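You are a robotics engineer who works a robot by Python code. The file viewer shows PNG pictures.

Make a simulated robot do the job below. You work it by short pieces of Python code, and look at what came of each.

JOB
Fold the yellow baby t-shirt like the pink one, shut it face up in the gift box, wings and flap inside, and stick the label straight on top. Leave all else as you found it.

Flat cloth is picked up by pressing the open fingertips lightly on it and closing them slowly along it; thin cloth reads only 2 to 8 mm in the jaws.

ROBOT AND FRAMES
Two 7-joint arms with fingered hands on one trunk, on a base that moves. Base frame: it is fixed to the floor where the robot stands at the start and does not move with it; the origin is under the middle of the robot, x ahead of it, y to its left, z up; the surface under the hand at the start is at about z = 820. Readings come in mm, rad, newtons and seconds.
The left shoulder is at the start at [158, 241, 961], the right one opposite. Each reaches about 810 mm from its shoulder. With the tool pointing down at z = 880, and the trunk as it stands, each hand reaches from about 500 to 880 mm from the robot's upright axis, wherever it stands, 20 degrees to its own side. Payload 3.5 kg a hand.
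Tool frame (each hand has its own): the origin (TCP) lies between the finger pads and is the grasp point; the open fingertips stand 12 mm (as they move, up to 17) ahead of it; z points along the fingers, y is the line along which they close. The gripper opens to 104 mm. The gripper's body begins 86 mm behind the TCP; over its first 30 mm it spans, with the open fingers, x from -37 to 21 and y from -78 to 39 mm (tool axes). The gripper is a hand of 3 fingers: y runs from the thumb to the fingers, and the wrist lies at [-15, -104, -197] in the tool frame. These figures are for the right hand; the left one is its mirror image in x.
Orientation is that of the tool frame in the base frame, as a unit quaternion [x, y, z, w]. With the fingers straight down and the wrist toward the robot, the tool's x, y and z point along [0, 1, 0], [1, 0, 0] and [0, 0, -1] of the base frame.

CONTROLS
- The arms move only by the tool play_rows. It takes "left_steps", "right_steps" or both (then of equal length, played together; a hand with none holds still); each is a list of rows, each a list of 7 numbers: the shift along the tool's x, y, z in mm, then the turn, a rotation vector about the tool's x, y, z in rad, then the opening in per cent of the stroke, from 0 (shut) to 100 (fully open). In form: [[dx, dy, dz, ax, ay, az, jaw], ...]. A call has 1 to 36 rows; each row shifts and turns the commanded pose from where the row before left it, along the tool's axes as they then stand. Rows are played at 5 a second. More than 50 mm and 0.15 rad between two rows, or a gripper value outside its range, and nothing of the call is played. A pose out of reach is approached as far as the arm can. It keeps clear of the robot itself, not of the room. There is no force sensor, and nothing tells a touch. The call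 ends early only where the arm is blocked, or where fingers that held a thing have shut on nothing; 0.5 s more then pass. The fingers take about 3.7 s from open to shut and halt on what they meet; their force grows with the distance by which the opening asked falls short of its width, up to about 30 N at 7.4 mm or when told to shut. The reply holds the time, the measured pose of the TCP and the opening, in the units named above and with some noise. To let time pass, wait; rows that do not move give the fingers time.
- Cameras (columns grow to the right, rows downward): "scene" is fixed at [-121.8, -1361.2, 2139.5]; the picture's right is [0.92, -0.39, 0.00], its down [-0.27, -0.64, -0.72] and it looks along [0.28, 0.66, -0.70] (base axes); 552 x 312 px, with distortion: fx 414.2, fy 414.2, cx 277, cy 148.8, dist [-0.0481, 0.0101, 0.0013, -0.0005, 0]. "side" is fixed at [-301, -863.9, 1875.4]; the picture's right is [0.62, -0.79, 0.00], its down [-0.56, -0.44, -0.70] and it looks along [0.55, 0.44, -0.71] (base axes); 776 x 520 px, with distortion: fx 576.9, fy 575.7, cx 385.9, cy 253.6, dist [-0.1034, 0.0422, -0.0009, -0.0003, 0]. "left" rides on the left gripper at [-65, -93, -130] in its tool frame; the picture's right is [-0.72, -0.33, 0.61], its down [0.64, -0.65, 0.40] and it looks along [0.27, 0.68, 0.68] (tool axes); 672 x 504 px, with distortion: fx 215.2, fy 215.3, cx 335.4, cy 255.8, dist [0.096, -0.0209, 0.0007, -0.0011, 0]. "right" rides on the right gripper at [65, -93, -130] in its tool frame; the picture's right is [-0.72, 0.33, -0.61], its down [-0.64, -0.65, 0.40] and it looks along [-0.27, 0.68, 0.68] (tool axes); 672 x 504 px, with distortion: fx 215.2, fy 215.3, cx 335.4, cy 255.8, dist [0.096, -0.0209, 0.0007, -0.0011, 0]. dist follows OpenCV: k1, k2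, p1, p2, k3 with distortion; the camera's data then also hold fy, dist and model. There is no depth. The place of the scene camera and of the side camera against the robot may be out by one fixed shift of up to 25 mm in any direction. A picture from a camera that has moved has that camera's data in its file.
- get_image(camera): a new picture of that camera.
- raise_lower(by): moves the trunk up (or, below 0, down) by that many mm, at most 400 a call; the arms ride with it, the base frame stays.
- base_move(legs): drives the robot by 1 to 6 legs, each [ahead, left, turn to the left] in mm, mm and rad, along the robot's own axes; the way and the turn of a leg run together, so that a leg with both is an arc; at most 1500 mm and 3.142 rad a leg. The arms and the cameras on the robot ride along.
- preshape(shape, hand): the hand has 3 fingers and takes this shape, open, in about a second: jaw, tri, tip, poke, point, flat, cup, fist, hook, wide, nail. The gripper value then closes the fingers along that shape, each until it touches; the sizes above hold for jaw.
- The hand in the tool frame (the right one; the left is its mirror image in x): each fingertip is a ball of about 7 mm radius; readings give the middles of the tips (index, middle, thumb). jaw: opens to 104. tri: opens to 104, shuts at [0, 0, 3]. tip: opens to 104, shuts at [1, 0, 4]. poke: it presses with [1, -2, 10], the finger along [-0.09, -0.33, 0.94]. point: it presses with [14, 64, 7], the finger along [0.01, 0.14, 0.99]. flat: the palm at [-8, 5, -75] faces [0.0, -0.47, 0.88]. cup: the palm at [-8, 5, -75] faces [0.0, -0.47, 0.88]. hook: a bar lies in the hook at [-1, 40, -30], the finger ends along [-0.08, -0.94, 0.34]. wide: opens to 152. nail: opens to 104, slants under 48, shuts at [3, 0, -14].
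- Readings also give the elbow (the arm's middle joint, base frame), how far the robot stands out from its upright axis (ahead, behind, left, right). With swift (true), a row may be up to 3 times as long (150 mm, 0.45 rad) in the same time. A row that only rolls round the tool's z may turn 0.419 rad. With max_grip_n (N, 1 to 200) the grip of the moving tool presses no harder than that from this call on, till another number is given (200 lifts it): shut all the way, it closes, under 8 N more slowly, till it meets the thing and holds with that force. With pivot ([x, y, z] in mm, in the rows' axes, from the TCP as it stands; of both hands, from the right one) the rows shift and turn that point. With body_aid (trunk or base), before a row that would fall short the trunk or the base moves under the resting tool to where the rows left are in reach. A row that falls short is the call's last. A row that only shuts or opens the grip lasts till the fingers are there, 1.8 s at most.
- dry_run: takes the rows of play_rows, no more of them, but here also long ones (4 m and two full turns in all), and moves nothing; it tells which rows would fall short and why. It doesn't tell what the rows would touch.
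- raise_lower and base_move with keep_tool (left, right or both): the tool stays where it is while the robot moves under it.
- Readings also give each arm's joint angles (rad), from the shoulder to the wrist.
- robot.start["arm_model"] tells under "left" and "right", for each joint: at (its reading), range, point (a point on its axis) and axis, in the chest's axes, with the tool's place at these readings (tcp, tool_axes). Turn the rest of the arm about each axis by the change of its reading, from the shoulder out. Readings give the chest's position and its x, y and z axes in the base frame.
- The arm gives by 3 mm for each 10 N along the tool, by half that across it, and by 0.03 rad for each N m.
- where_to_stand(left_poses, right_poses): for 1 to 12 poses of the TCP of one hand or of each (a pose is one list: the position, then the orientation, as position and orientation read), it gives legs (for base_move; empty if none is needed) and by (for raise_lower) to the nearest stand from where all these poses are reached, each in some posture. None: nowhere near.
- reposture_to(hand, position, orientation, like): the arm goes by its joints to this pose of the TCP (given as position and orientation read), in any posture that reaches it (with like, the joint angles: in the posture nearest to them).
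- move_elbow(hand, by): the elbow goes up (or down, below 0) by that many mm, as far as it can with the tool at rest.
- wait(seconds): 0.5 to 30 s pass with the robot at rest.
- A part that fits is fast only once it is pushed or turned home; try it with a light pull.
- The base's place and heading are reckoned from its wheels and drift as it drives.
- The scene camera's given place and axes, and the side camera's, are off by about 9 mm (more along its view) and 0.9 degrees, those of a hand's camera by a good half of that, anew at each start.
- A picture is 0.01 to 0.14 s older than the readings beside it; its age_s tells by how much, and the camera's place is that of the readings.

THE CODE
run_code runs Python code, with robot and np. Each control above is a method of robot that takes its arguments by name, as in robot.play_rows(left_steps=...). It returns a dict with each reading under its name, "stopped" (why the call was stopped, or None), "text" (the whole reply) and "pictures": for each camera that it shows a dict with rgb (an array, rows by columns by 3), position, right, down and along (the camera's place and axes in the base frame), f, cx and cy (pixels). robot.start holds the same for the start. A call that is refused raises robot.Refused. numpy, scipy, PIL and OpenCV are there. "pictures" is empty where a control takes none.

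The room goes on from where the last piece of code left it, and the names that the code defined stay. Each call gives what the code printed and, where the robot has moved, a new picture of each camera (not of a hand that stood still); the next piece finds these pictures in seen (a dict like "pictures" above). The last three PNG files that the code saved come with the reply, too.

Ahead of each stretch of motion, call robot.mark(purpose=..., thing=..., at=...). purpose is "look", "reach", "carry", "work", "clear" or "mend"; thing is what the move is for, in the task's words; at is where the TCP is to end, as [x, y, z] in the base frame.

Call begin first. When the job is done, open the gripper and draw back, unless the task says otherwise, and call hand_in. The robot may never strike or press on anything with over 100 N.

Request:
begin()

```text
The code runs in /workdir/runs/start0.
time_s: 0.0
left_position: [568.7, 56.8, 1196.4]
left_orientation: [0.706, 0.708, 0.001, -0.001]
left_gripper_width: 103.7
left_shape: jaw
left_fingertips: [[-6.4, 58.8, 2.4], [11.2, 59.1, 3.7], [0.1, -59.8, 1.8]]
left_joint angles: [2.847, 0.068, -1.37, 0.801, 1.59, -1.887, 0.761]
left_elbow: [348.0, 233.0, 1197.0]
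right_position: [412.5, -296.7, 1084.3]
right_orientation: [0.707, 0.707, -0.001, 0.001]
right_gripper_width: 103.7
right_shape: jaw
right_fingertips: [[6.0, 58.3, 2.6], [-10.8, 59.2, 4.0], [-0.1, -59.6, 2.0]]
right_joint angles: [2.808, 1.122, -1.211, 2.005, 1.894, -2.012, 0.969]
right_elbow: [254.0, -501.0, 1083.0]
trunk travel left (down, up): [-63.0, 691.0]
robot x, y, heading: [-2.6, 0.9, 0.001]
stands out: [640.0, 240.0, 300.0, 570.0]
chest position: [139.8, 0.0, 968.6]
chest axes: [[0.9215, 0.0, -0.3884], [0.0, 1.0, 0.0], [0.3884, 0.0, 0.9215]]
at 0 s; pictures: scene, right, left, side
```

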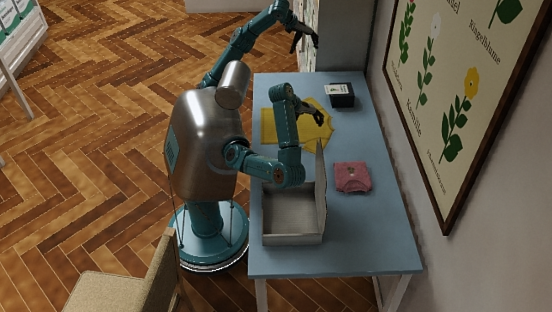

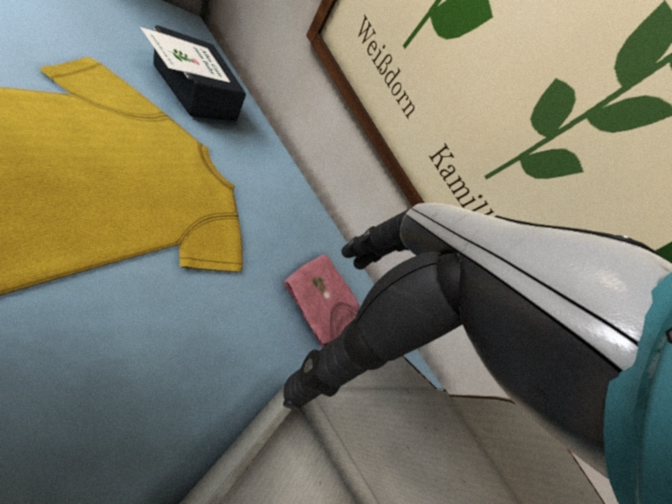

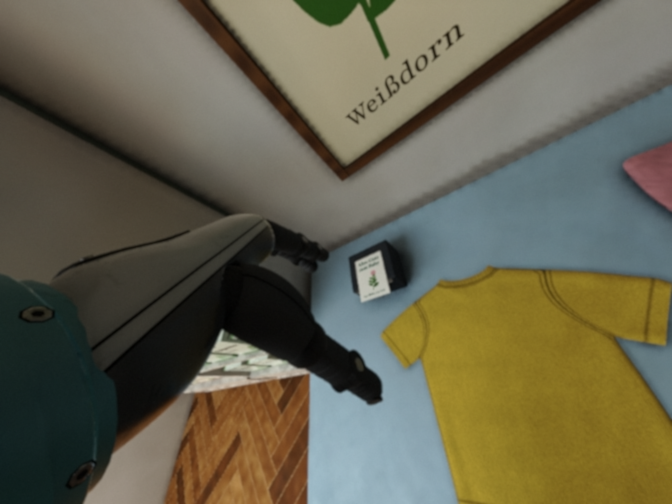

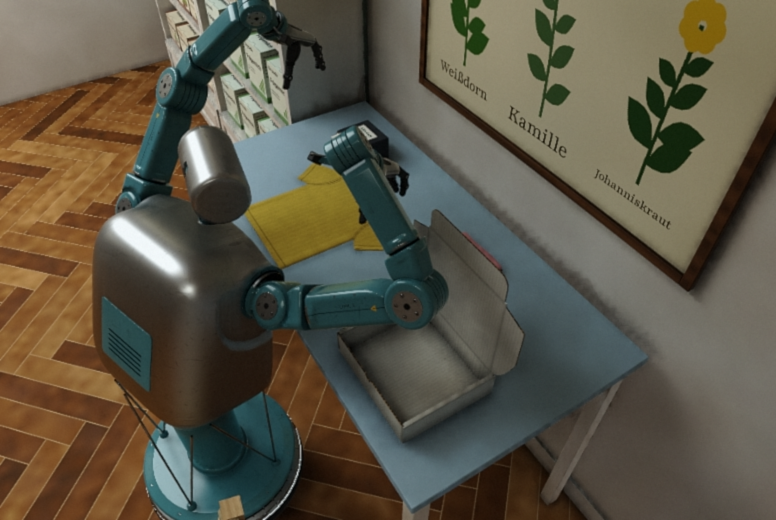

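```python
import cv2, os
from PIL import Image
print(os.getcwd())
S=robot.start
print(S.keys())
for k,v in S['pictures'].items():
    print(k,{kk:(vv if kk!='rgb' else vv.shape) for kk,vv in v.items()})
print(S['arm_model'])
def up(rgb,box,s,name):
    x0,y0,x1,y1=box
    im=Image.fromarray(rgb).crop(box).resize((int((x1-x0)*s),int((y1-y0)*s)),Image.LANCZOS)
    im.save(name)
up(S['pictures']['scene']['rgb'],(230,50,440,290),5,'a.png')
up(S['pictures']['side']['rgb'],(220,90,660,520),2.8,'b.png')
up(S['pictures']['right']['rgb'],(0,0,672,504),2,'c.png')
```

```text
/workdir/runs/start0
dict_keys(['stopped', 'text', 'time_s', 'left_position', 'left_orientation', 'left_gripper_width', 'left_shape', 'left_fingertips', 'left_joint angles', 'left_elbow', 'right_position', 'right_orientation', 'right_gripper_width', 'right_shape', 'right_fingertips', 'right_joint angles', 'right_elbow', 'trunk travel left (down, up)', 'robot x, y, heading', 'stands out', 'chest position', 'chest axes', 'pictures', 'arm_model'])
scene {'position': array([ -121.8, -1361.2,  2139.5]), 'right': array([ 0.9207, -0.3902,  0.    ]), 'down': array([-0.2719, -0.6415, -0.7173]), 'along': array([ 0.2799,  0.6605, -0.6967]), 'f': 414.2, 'cx': 277.0, 'cy': 148.8, 'fy': 414.2, 'dist': array([-0.0481,  0.0101,  0.0013, -0.0005,  0.    ]), 'model': 'radial', 'age_s': 0.109, 'rgb': (312, 552, 3)}
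right {'position': array([ 319.2, -231.5, 1214.5]), 'right': array([ 0.3257, -0.7185,  0.6146]), 'down': array([-0.6547, -0.6403, -0.4017]), 'along': array([ 0.6822, -0.2716, -0.6789]), 'f': 215.2, 'cx': 335.4, 'cy': 255.8, 'fy': 215.3, 'dist': array([ 0.096 , -0.0209,  0.0007, -0.0011,  0.    ]), 'model': 'radial', 'age_s': 0.036, 'rgb': (504, 672, 3)}
left {'position': array([ 475.2,   -8.3, 1325.6]), 'right': array([-0.3266, -0.7185, -0.6141]), 'down': array([-0.6538,  0.641 , -0.4022]), 'along': array([ 0.6827,  0.2702, -0.679 ]), 'f': 215.2, 'cx': 335.4, 'cy': 255.8, 'fy': 215.3, 'dist': array([ 0.096 , -0.0209,  0.0007, -0.0011,  0.    ]), 'model': 'radial', 'age_s': 0.022, 'rgb': (504, 672, 3)}
side {'position': array([-301. , -863.9, 1875.4]), 'right': array([ 0.6189, -0.7855,  0.    ]), 'down': array([-0.5584, -0.44  , -0.7033]), 'along': array([ 0.5524,  0.4353, -0.7109]), 'f': 576.9, 'cx': 385.9, 'cy': 253.6, 'fy': 575.7, 'dist': array([-0.1034,  0.0422, -0.0009, -0.0003,  0.    ]), 'model': 'radial', 'age_s': 0.084, 'rgb': (520, 776, 3)}
{'left': {'at': [2.84663, 0.06807, -1.37061, 0.80163, 1.58965, -1.88688, 0.76044], 'range': [[-1.15192, 2.96706], [-0.40143, 2.56563], [-2.56563, 2.56563], [0.03491, 2.51327], [-2.86234, 2.86234], [-2.00713, 2.00713], [-3.00197, 3.00197]], 'point': [[20.0, 173.5, 0.0], [20.0, 240.5, 0.0], [46.2, 246.7, 86.4], [102.6, 233.0, 291.4], [119.0, 195.5, 375.6], [133.9, 71.5, 517.9], [181.5, 71.6, 490.2]], 'axis': [[0.0, -1.0, 0.0], [-0.9568, 0.0, 0.2907], [-0.29, -0.0681, -0.9546], [0.9416, -0.1984, -0.2719], [-0.0789, 0.6552, -0.7514], [-0.3449, -0.7251, -0.596], [-0.8644, -0.002, 0.5027]], 'slides': [False, False, False, False, False, False, False], 'tcp': [306.7, 56.8, 376.5], 'tool_axes': [[-0.0022, 1.0, 0.0003], [0.9217, 0.0019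, 0.3878], [0.3878, 0.0011, -0.9217]]}, 'right': {'at': [2.80806, 1.12225, -1.21178, 2.00486, 1.89368, -2.01202, 0.96918], 'range': [[-1.15192, 2.96706], [-0.40143, 2.56563], [-2.56563, 2.56563], [0.03491, 2.51327], [-2.86234, 2.86234], [-2.00713, 2.00713], [-3.00197, 3.00197]], 'point': [[20.0, -173.5, 0.0], [20.0, -240.5, 0.0], [32.8, -322.1, 37.1], [61.2, -500.6, 149.8], [54.4, -452.6, 229.9], [33.5, -311.2, 353.9], [81.0, -311.3, 326.3]], 'axis': [[0.0, -1.0, 0.0], [0.9449, 0.0, -0.3273], [0.1419, -0.9011, 0.4097], [-0.9883, -0.1524, 0.0073], [-0.1104, 0.7473, 0.6553], [0.4134, -0.5651, 0.714], [0.8644, -0.0029, -0.5028]], 'slides': [False, False, False, False, False, False, False], 'tcp': [206.3, -296.8, 212.6], 'tool_axes': [[0.002, 1.0, -0.0024], [0.9218, -0.0009, 0.3877], [0.3877, -0.003, -0.9218]]}}
at 0 s; pictures: a.png, b.png, c.png
```

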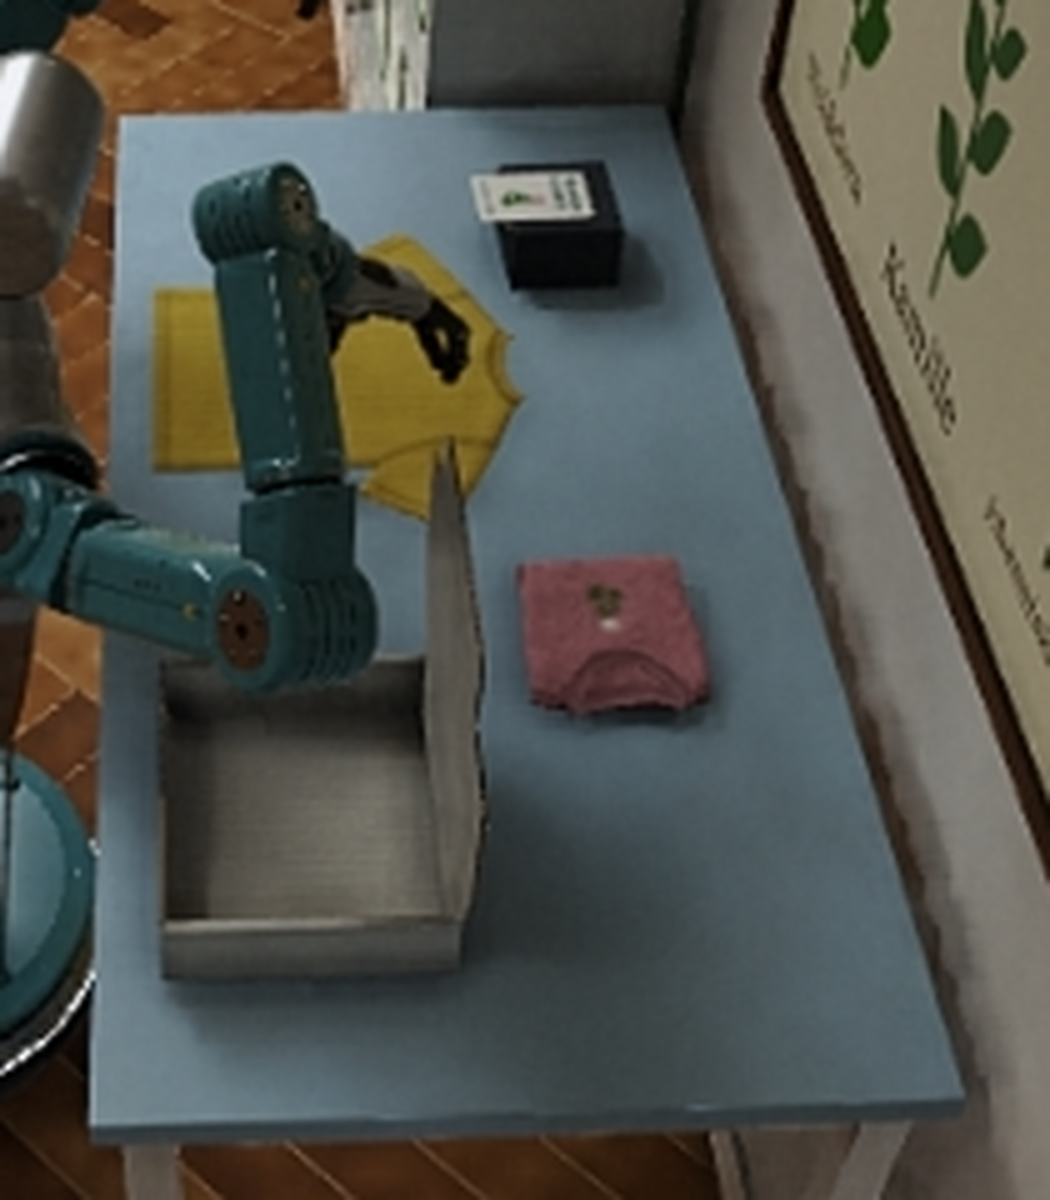

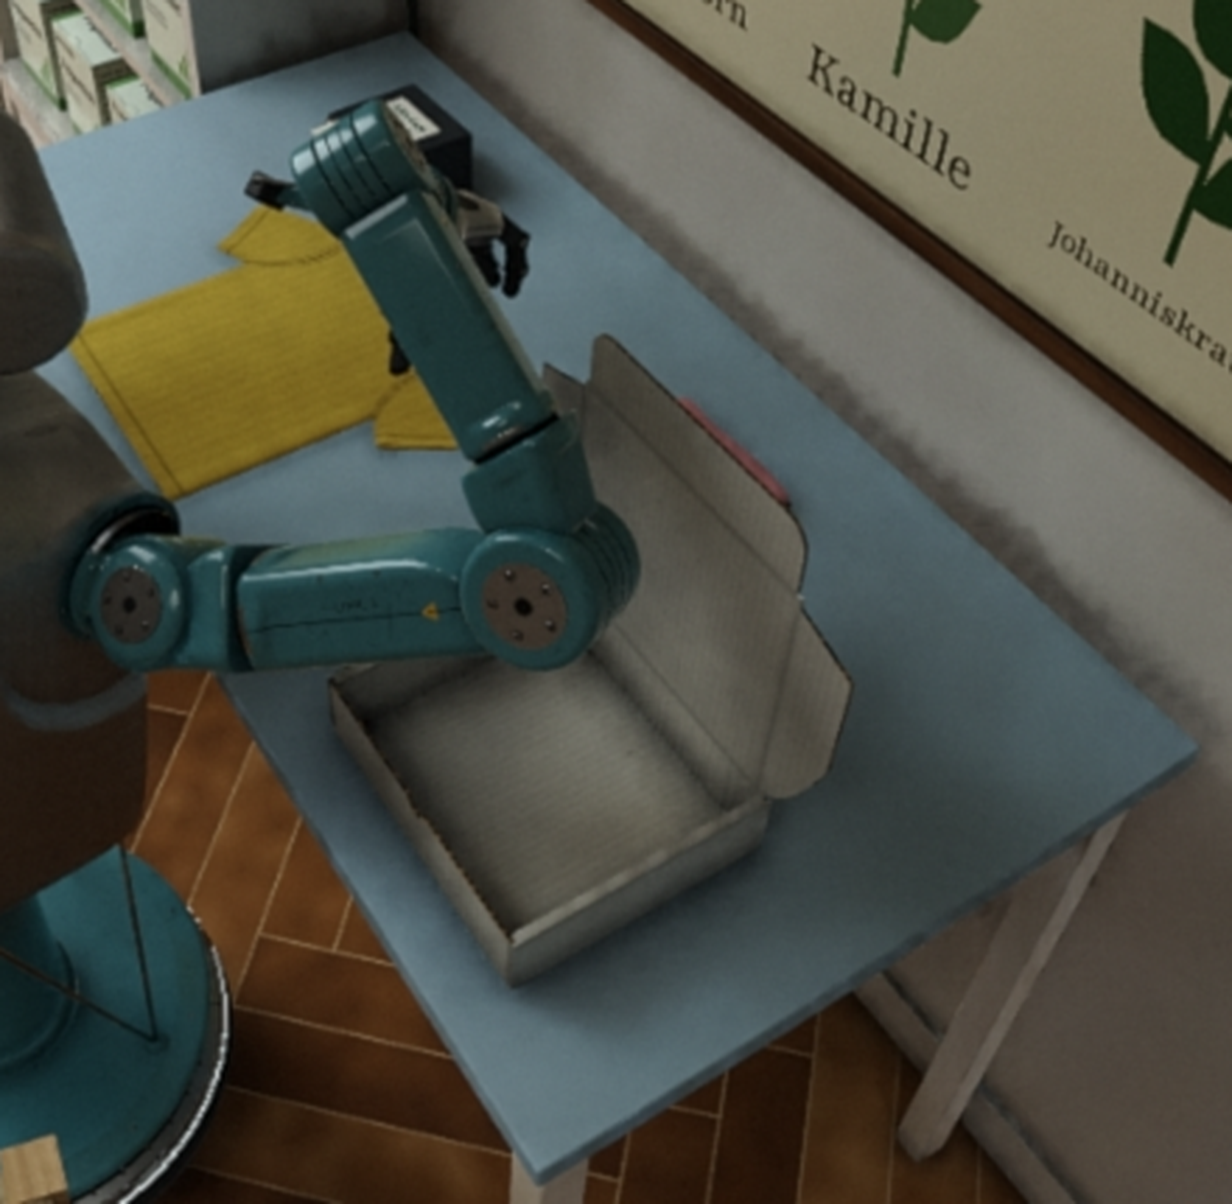

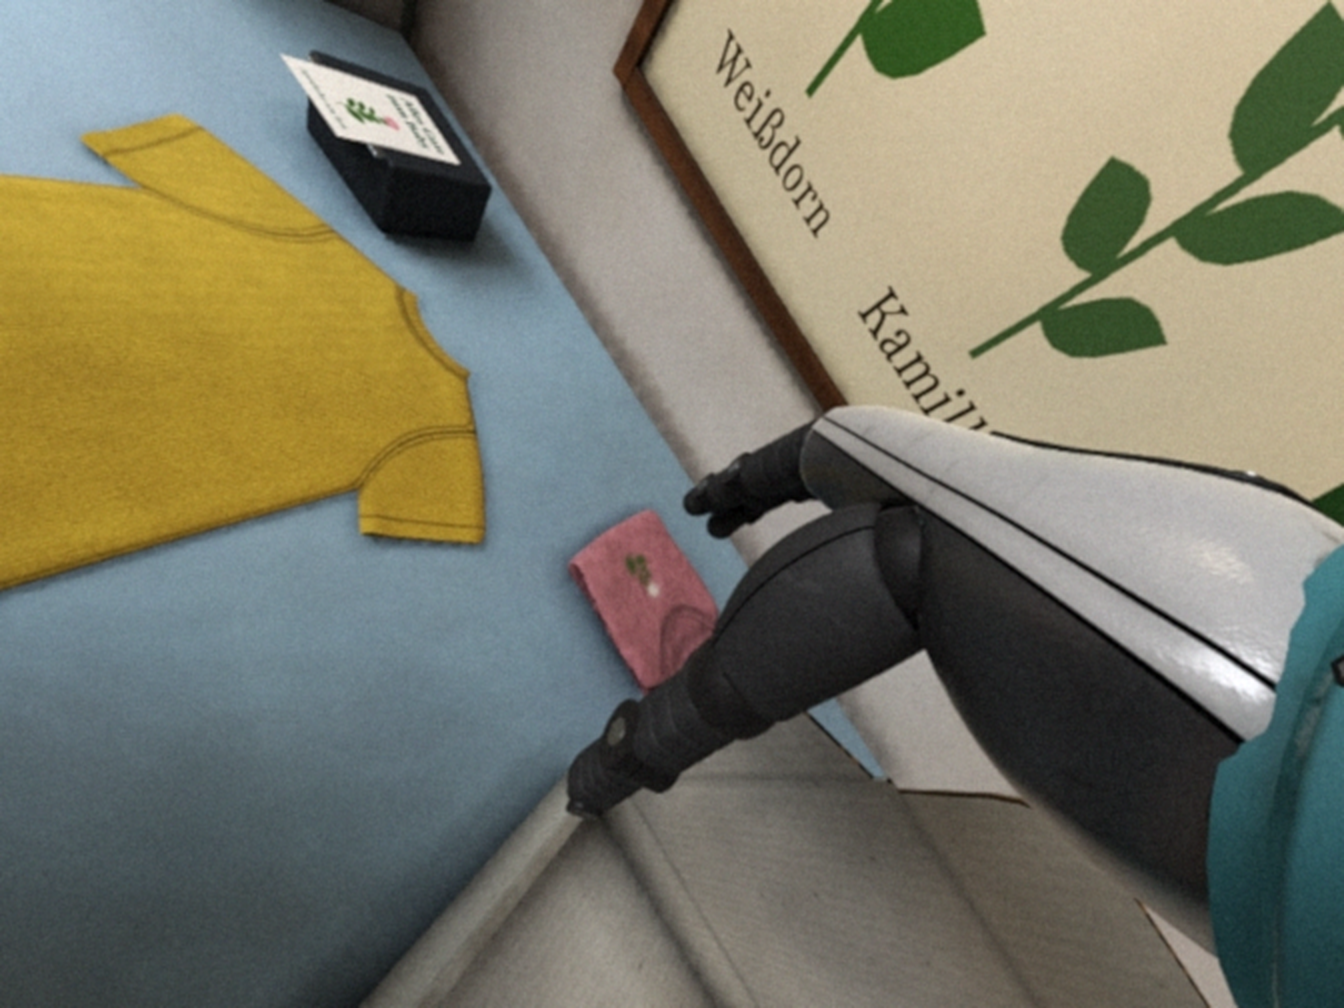

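```python
from scipy.spatial.transform import Rotation as R
from PIL import ImageDraw
def Kof(c): return np.array([[c['f'],0,c['cx']],[0,c.get('fy',c['f']),c['cy']],[0,0,1.]])
def Rof(c): return np.array([c['right'],c['down'],c['along']],float)
def proj(c,P):
    P=np.atleast_2d(np.array(P,float))
    q=(P-c['position'])@Rof(c).T
    x=q[:,0]/q[:,2]; y=q[:,1]/q[:,2]
    k1,k2,p1,p2,k3=c['dist']
    r2=x*x+y*y
    d=1+k1*r2+k2*r2*r2+k3*r2**3
    xd=x*d+2*p1*x*y+p2*(r2+2*x*x); yd=y*d+p1*(r2+2*y*y)+2*p2*x*y
    out=np.stack([c['f']*xd+c['cx'],c['fy']*yd+c['cy']],1)
    bad=(q[:,2]<=0)|(r2>(4.3 if c['f']<300 else 1.5))
    out[bad]=-1e4
    return out
def ray(c,uv):
    uv=np.atleast_2d(np.array(uv,float))
    k1,k2,p1,p2,k3=c['dist']
    xd=(uv[:,0]-c['cx'])/c['f']; yd=(uv[:,1]-c['cy'])/c['fy']
    x=xd.copy();y=yd.copy()
    for i in range(60):
        r2=x*x+y*y; d=1+k1*r2+k2*r2*r2
        x=0.5*x+0.5*(xd-(2*p1*x*y+p2*(r2+2*x*x)))/d; y=0.5*y+0.5*(yd-(p1*(r2+2*y*y)+2*p2*x*y))/d
    v=np.stack([x,y,np.ones_like(x)],1)@Rof(c)
    return v/np.linalg.norm(v,axis=1,keepdims=True)
def onz(c,uv,z):
    v=ray(c,uv); t=(z-c['position'][2])/v[:,2]
    return np.squeeze(c['position']+v*t[:,None])
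def tri(obs):
    A=np.zeros((3,3));b=np.zeros(3)
    for c,uv in obs:
        v=ray(c,uv)[0]; M=np.eye(3)-np.outer(v,v); A+=M; b+=M@c['position']
    p=np.linalg.solve(A,b)
    res=[float(np.linalg.norm(np.cross(ray(c,uv)[0],p-c['position']))) for c,uv in obs]
    return p.round(1),np.round(res,1)
def ortho(c,z,xr,yr,s,name=None,grid=50,gain=1.0):
    # image: up=+x, left=+y
    H=int((xr[1]-xr[0])*s); W=int((yr[1]-yr[0])*s)
    X=xr[1]-(np.arange(H)+.5)/s; Y=yr[1]-(np.arange(W)+.5)/s
    XX,YY=np.meshgrid(X,Y,indexing='ij')
    uv=proj(c,np.stack([XX.ravel(),YY.ravel(),np.full(XX.size,z)],1)).astype(np.float32)
    im=cv2.remap(np.ascontiguousarray(c['rgb']),uv[:,0].reshape(H,W),uv[:,1].reshape(H,W),cv2.INTER_CUBIC)
    im=np.clip(im*float(gain),0,255).astype(np.uint8)
    if grid:
        ov=im.copy()
        for x in range(int(np.ceil(xr[0]/grid)*grid),int(xr[1])+1,grid):
            r=int((xr[1]-x)*s); cv2.line(ov,(0,r),(W,r),(255,255,255),1); cv2.putText(im,str(x),(2,r-2),0,0.45,(255,0,0),1);cv2.putText(ov,str(x),(2,r-2),0,0.45,(255,0,0),1)
        for y in range(int(np.ceil(yr[0]/grid)*grid),int(yr[1])+1,grid):
            cc=int((yr[1]-y)*s); cv2.line(ov,(cc,0),(cc,H),(255,255,255),1); cv2.putText(im,str(y),(cc+2,12),0,0.45,(255,0,0),1);cv2.putText(ov,str(y),(cc+2,12),0,0.45,(255,0,0),1)
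        im=cv2.addWeighted(im,0.75,ov,0.25,0)
    if name: Image.fromarray(im).save(name)
    return im
P0=S['pictures']
ortho(P0['right'],820,(230,900),(-750,550),1.1,'a.png')
ortho(P0['left'],820,(230,900),(-750,550),1.1,'b.png')
a=ortho(P0['scene'],820,(230,900),(-800,550),1.0);b=ortho(P0['side'],820,(230,900),(-800,550),1.0)
Image.fromarray(np.vstack([a,b])).save('c.png')
```

```text
at 0 s; pictures: a.png, b.png, c.png
```

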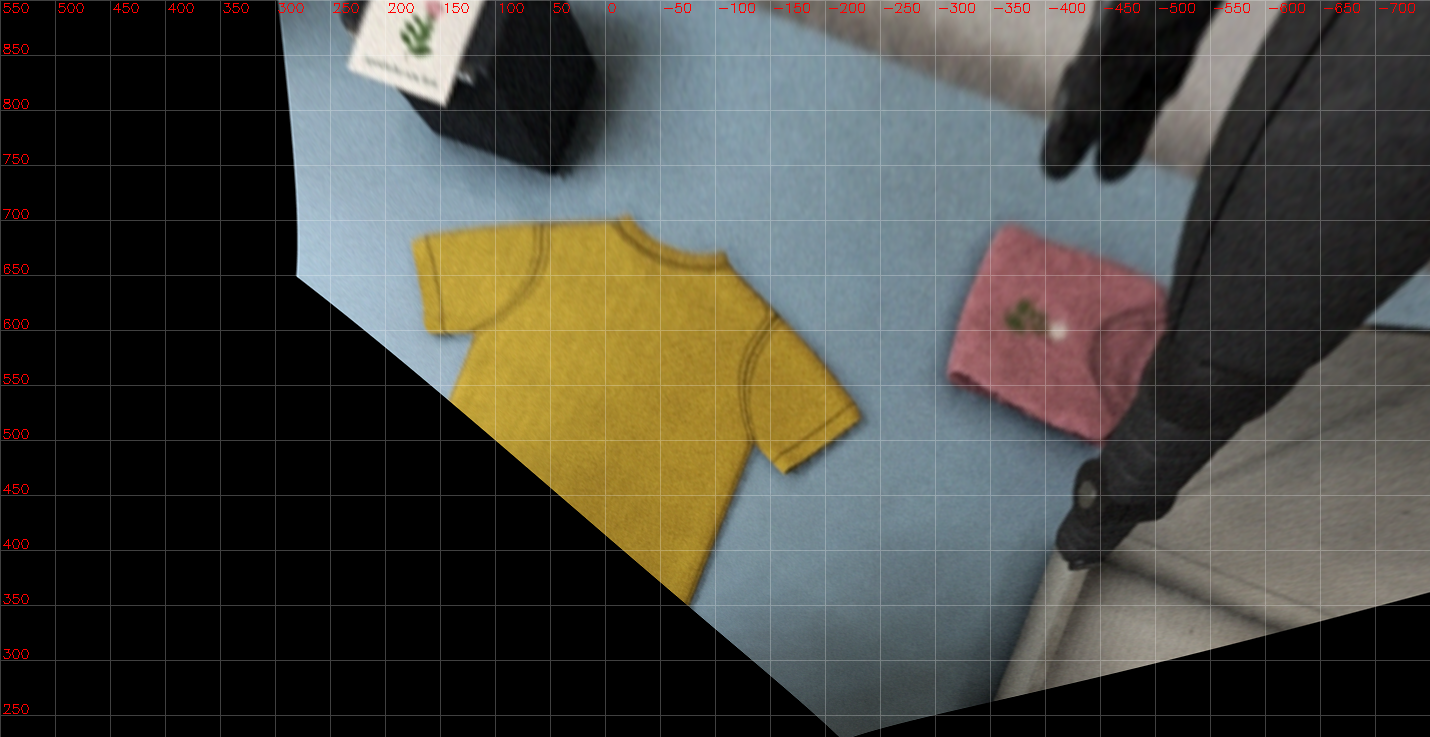

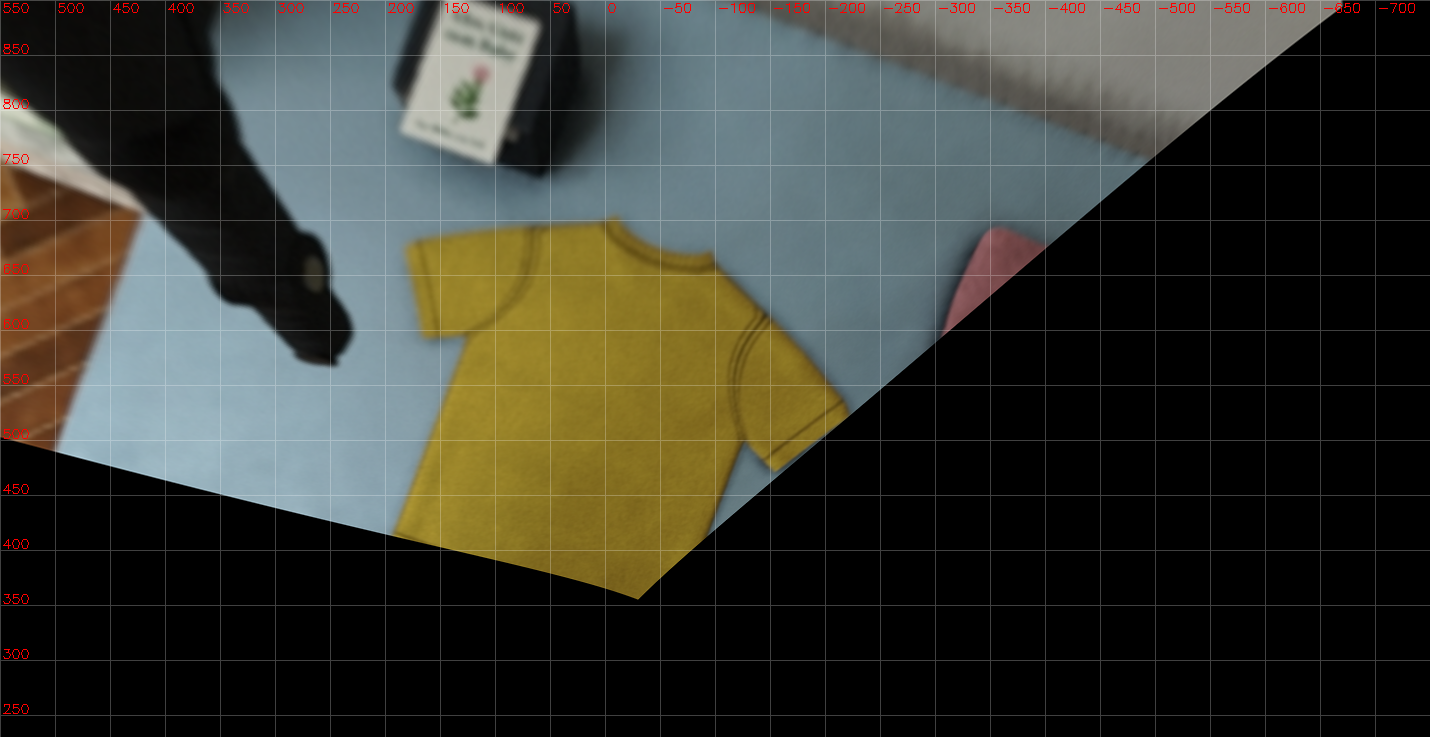

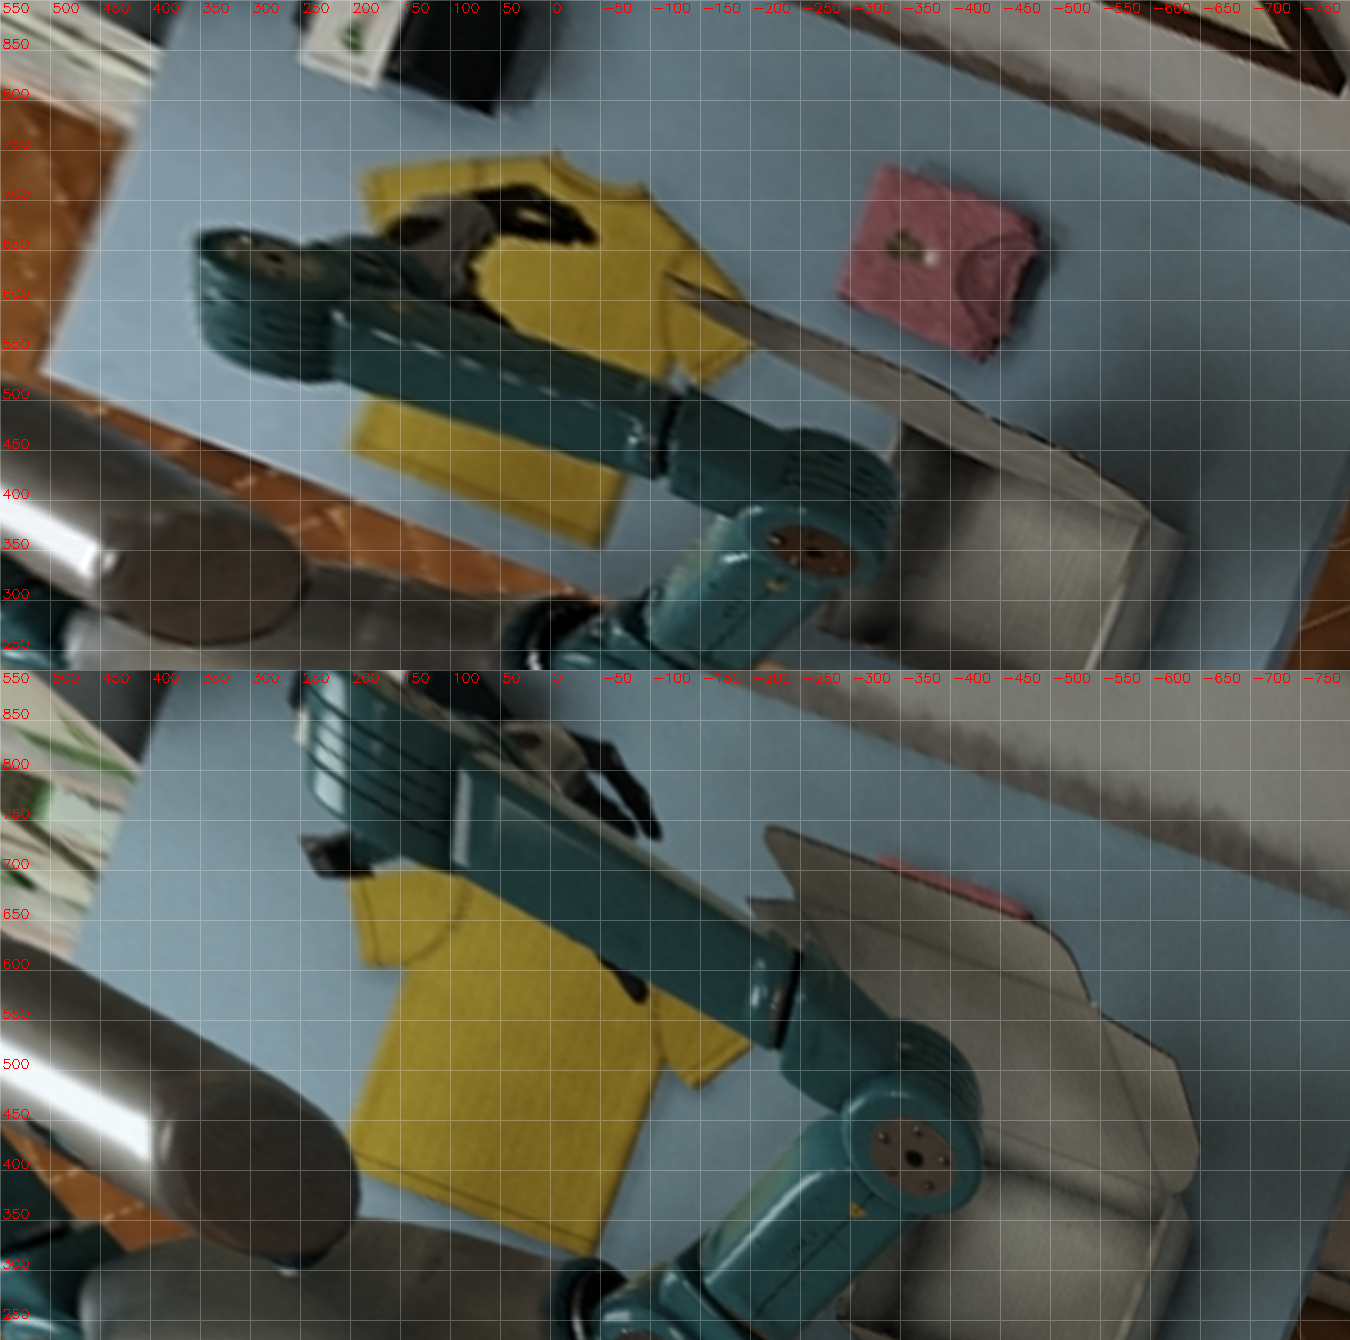

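```python
def grab(cam,n=6):
    acc=None
    for i in range(n):
        r=robot.get_image(camera=cam); c=r['pictures'][cam]
        acc=c['rgb'].astype(np.float32) if acc is None else acc+c['rgb']
    c=dict(c); c['rgb']=np.clip(acc/n,0,255).astype(np.uint8)
    return c
import time
t=time.time()
A0={k:grab(k,8) for k in ['scene','side','left','right']}
print(time.time()-t)
def crop(c,box,s,name=None,gain=1.0,gamma=1.0,ticks=20):
    x0,y0,x1,y1=box
    rgb=c['rgb'] if isinstance(c,dict) else c
    im=cv2.resize(rgb[y0:y1,x0:x1],None,fx=s,fy=s,interpolation=cv2.INTER_CUBIC)
    im=np.clip(255*(im/255.*gain)**gamma,0,255).astype(np.uint8)
    if ticks:
        for x in range((x0//ticks+1)*ticks,x1,ticks):
            X=int((x-x0+.5)*s); cv2.line(im,(X,0),(X,8),(255,255,0),1); cv2.putText(im,str(x),(X-12,20),0,0.4,(255,255,0),1)
        for y in range((y0//ticks+1)*ticks,y1,ticks):
            Y=int((y-y0+.5)*s); cv2.line(im,(0,Y),(8,Y),(255,255,0),1); cv2.putText(im,str(y),(10,Y+4),0,0.4,(255,255,0),1)
    if name: Image.fromarray(im).save(name)
    return im
a=crop(A0['right'],(270,240,380,360),7,gain=1.3);b=crop(A0['scene'],(320,145,390,205),14,gain=1.5)
Image.fromarray(np.hstack([a,b])).save('a.png')
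crop(A0['side'],(320,195,540,455),5,'b.png',gain=1.8)
a=crop(A0['right'],(125,10,260,135),6,gain=1.0,gamma=0.6);b=crop(A0['left'],(330,220,430,345),6,gamma=0.6)
Image.fromarray(np.hstack([a,b])).save('c.png')
```

```text
9.497809886932373
at 0 s; pictures: a.png, b.png, c.png
```

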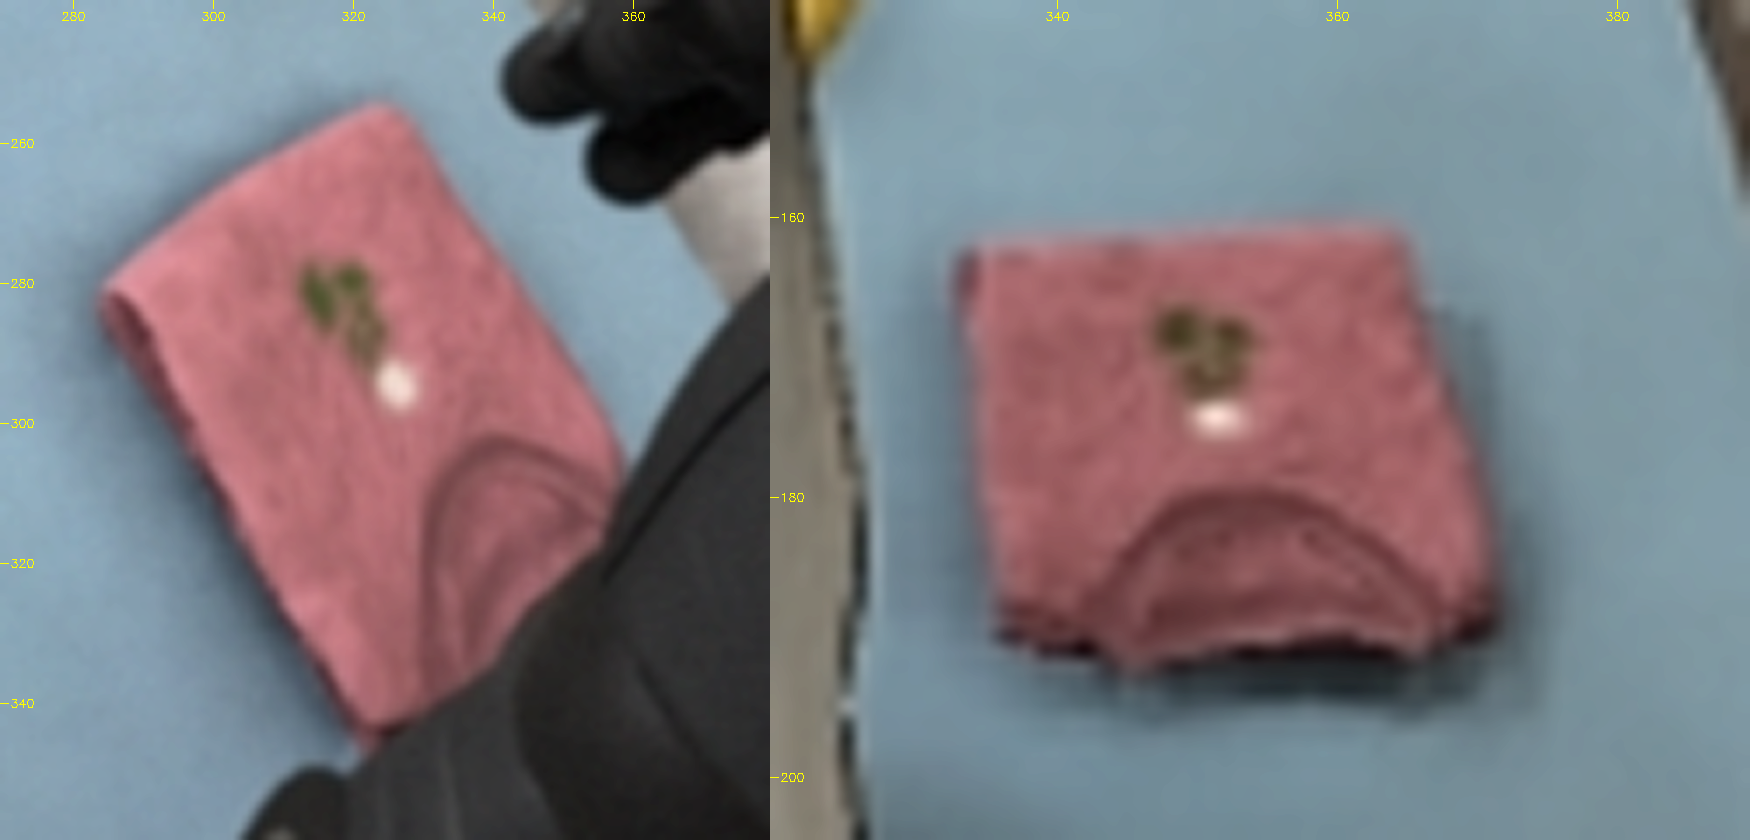

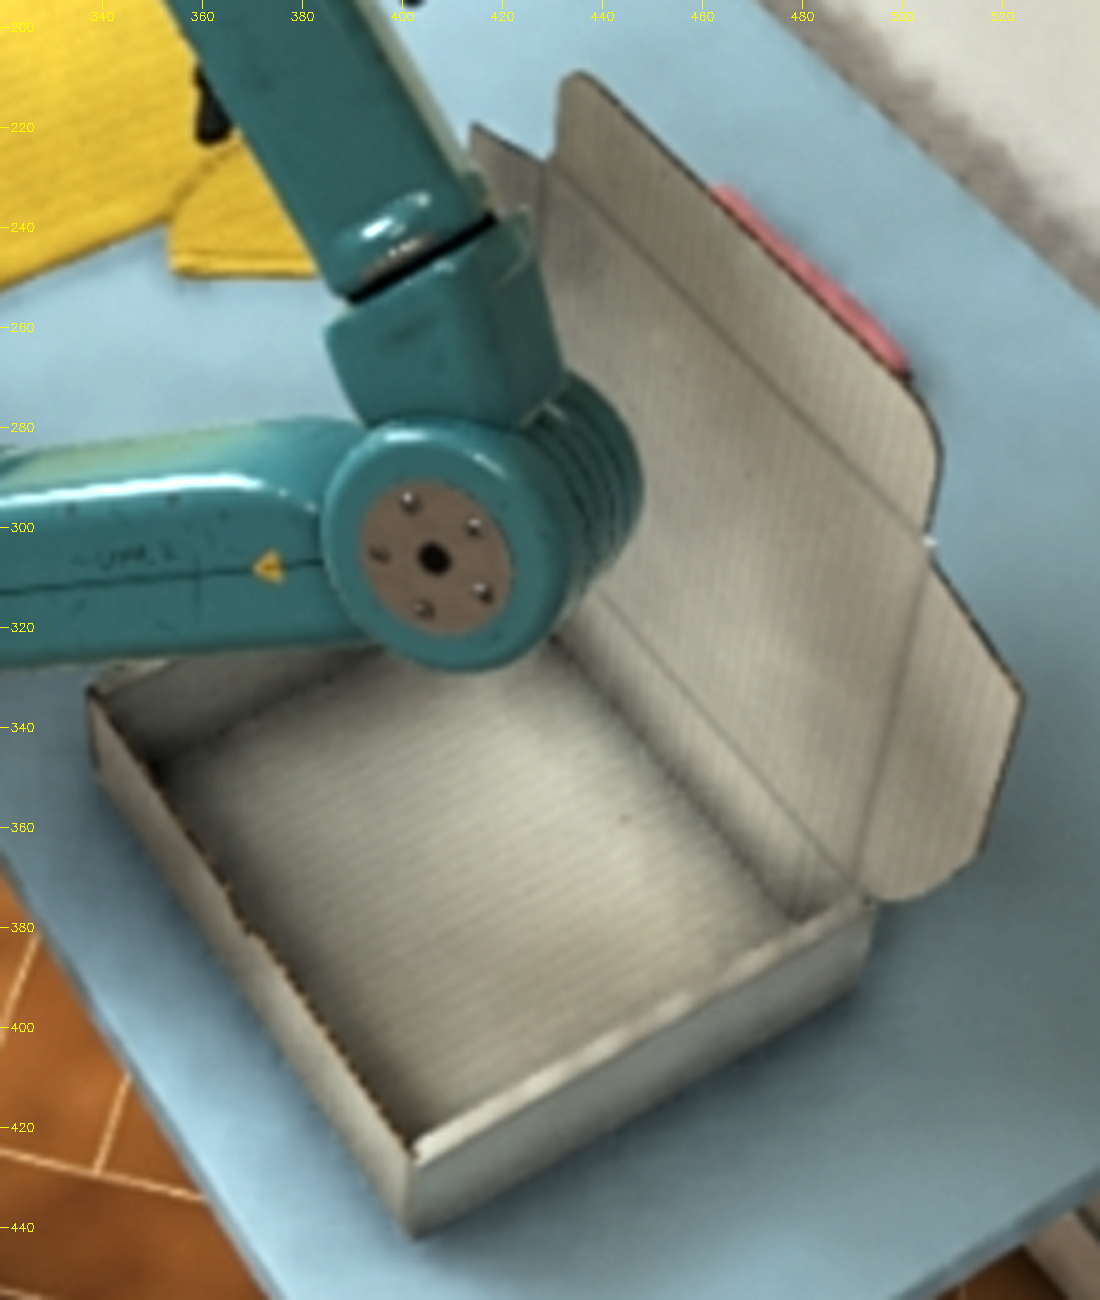

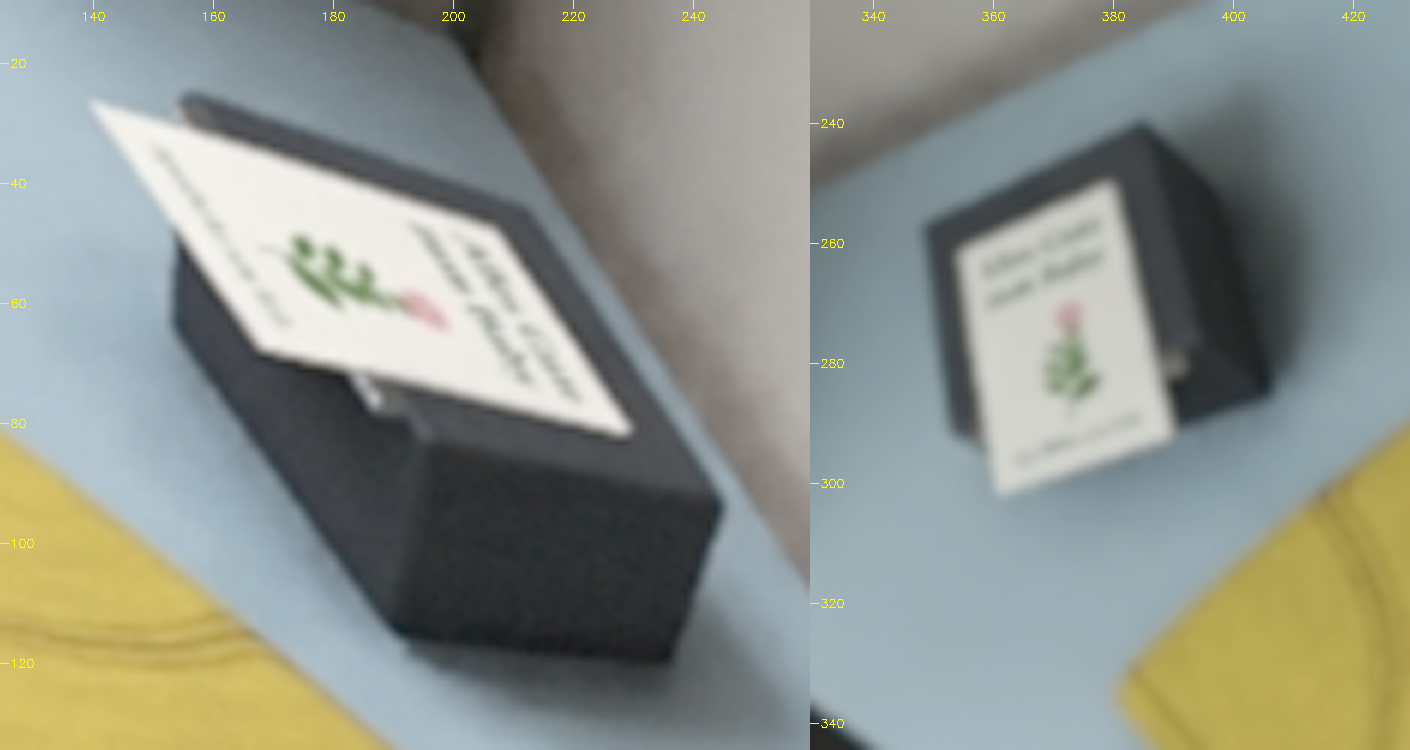

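```python
crop(A0['right'],(0,40,260,310),5,'a.png',ticks=10)
crop(A0['left'],(290,240,672,504),4,'b.png',ticks=10)
a=crop(A0['scene'],(240,60,440,290),6,'c.png',gain=1.6,ticks=10)
```

```text
at 0 s; pictures: a.png, b.png, c.png
```

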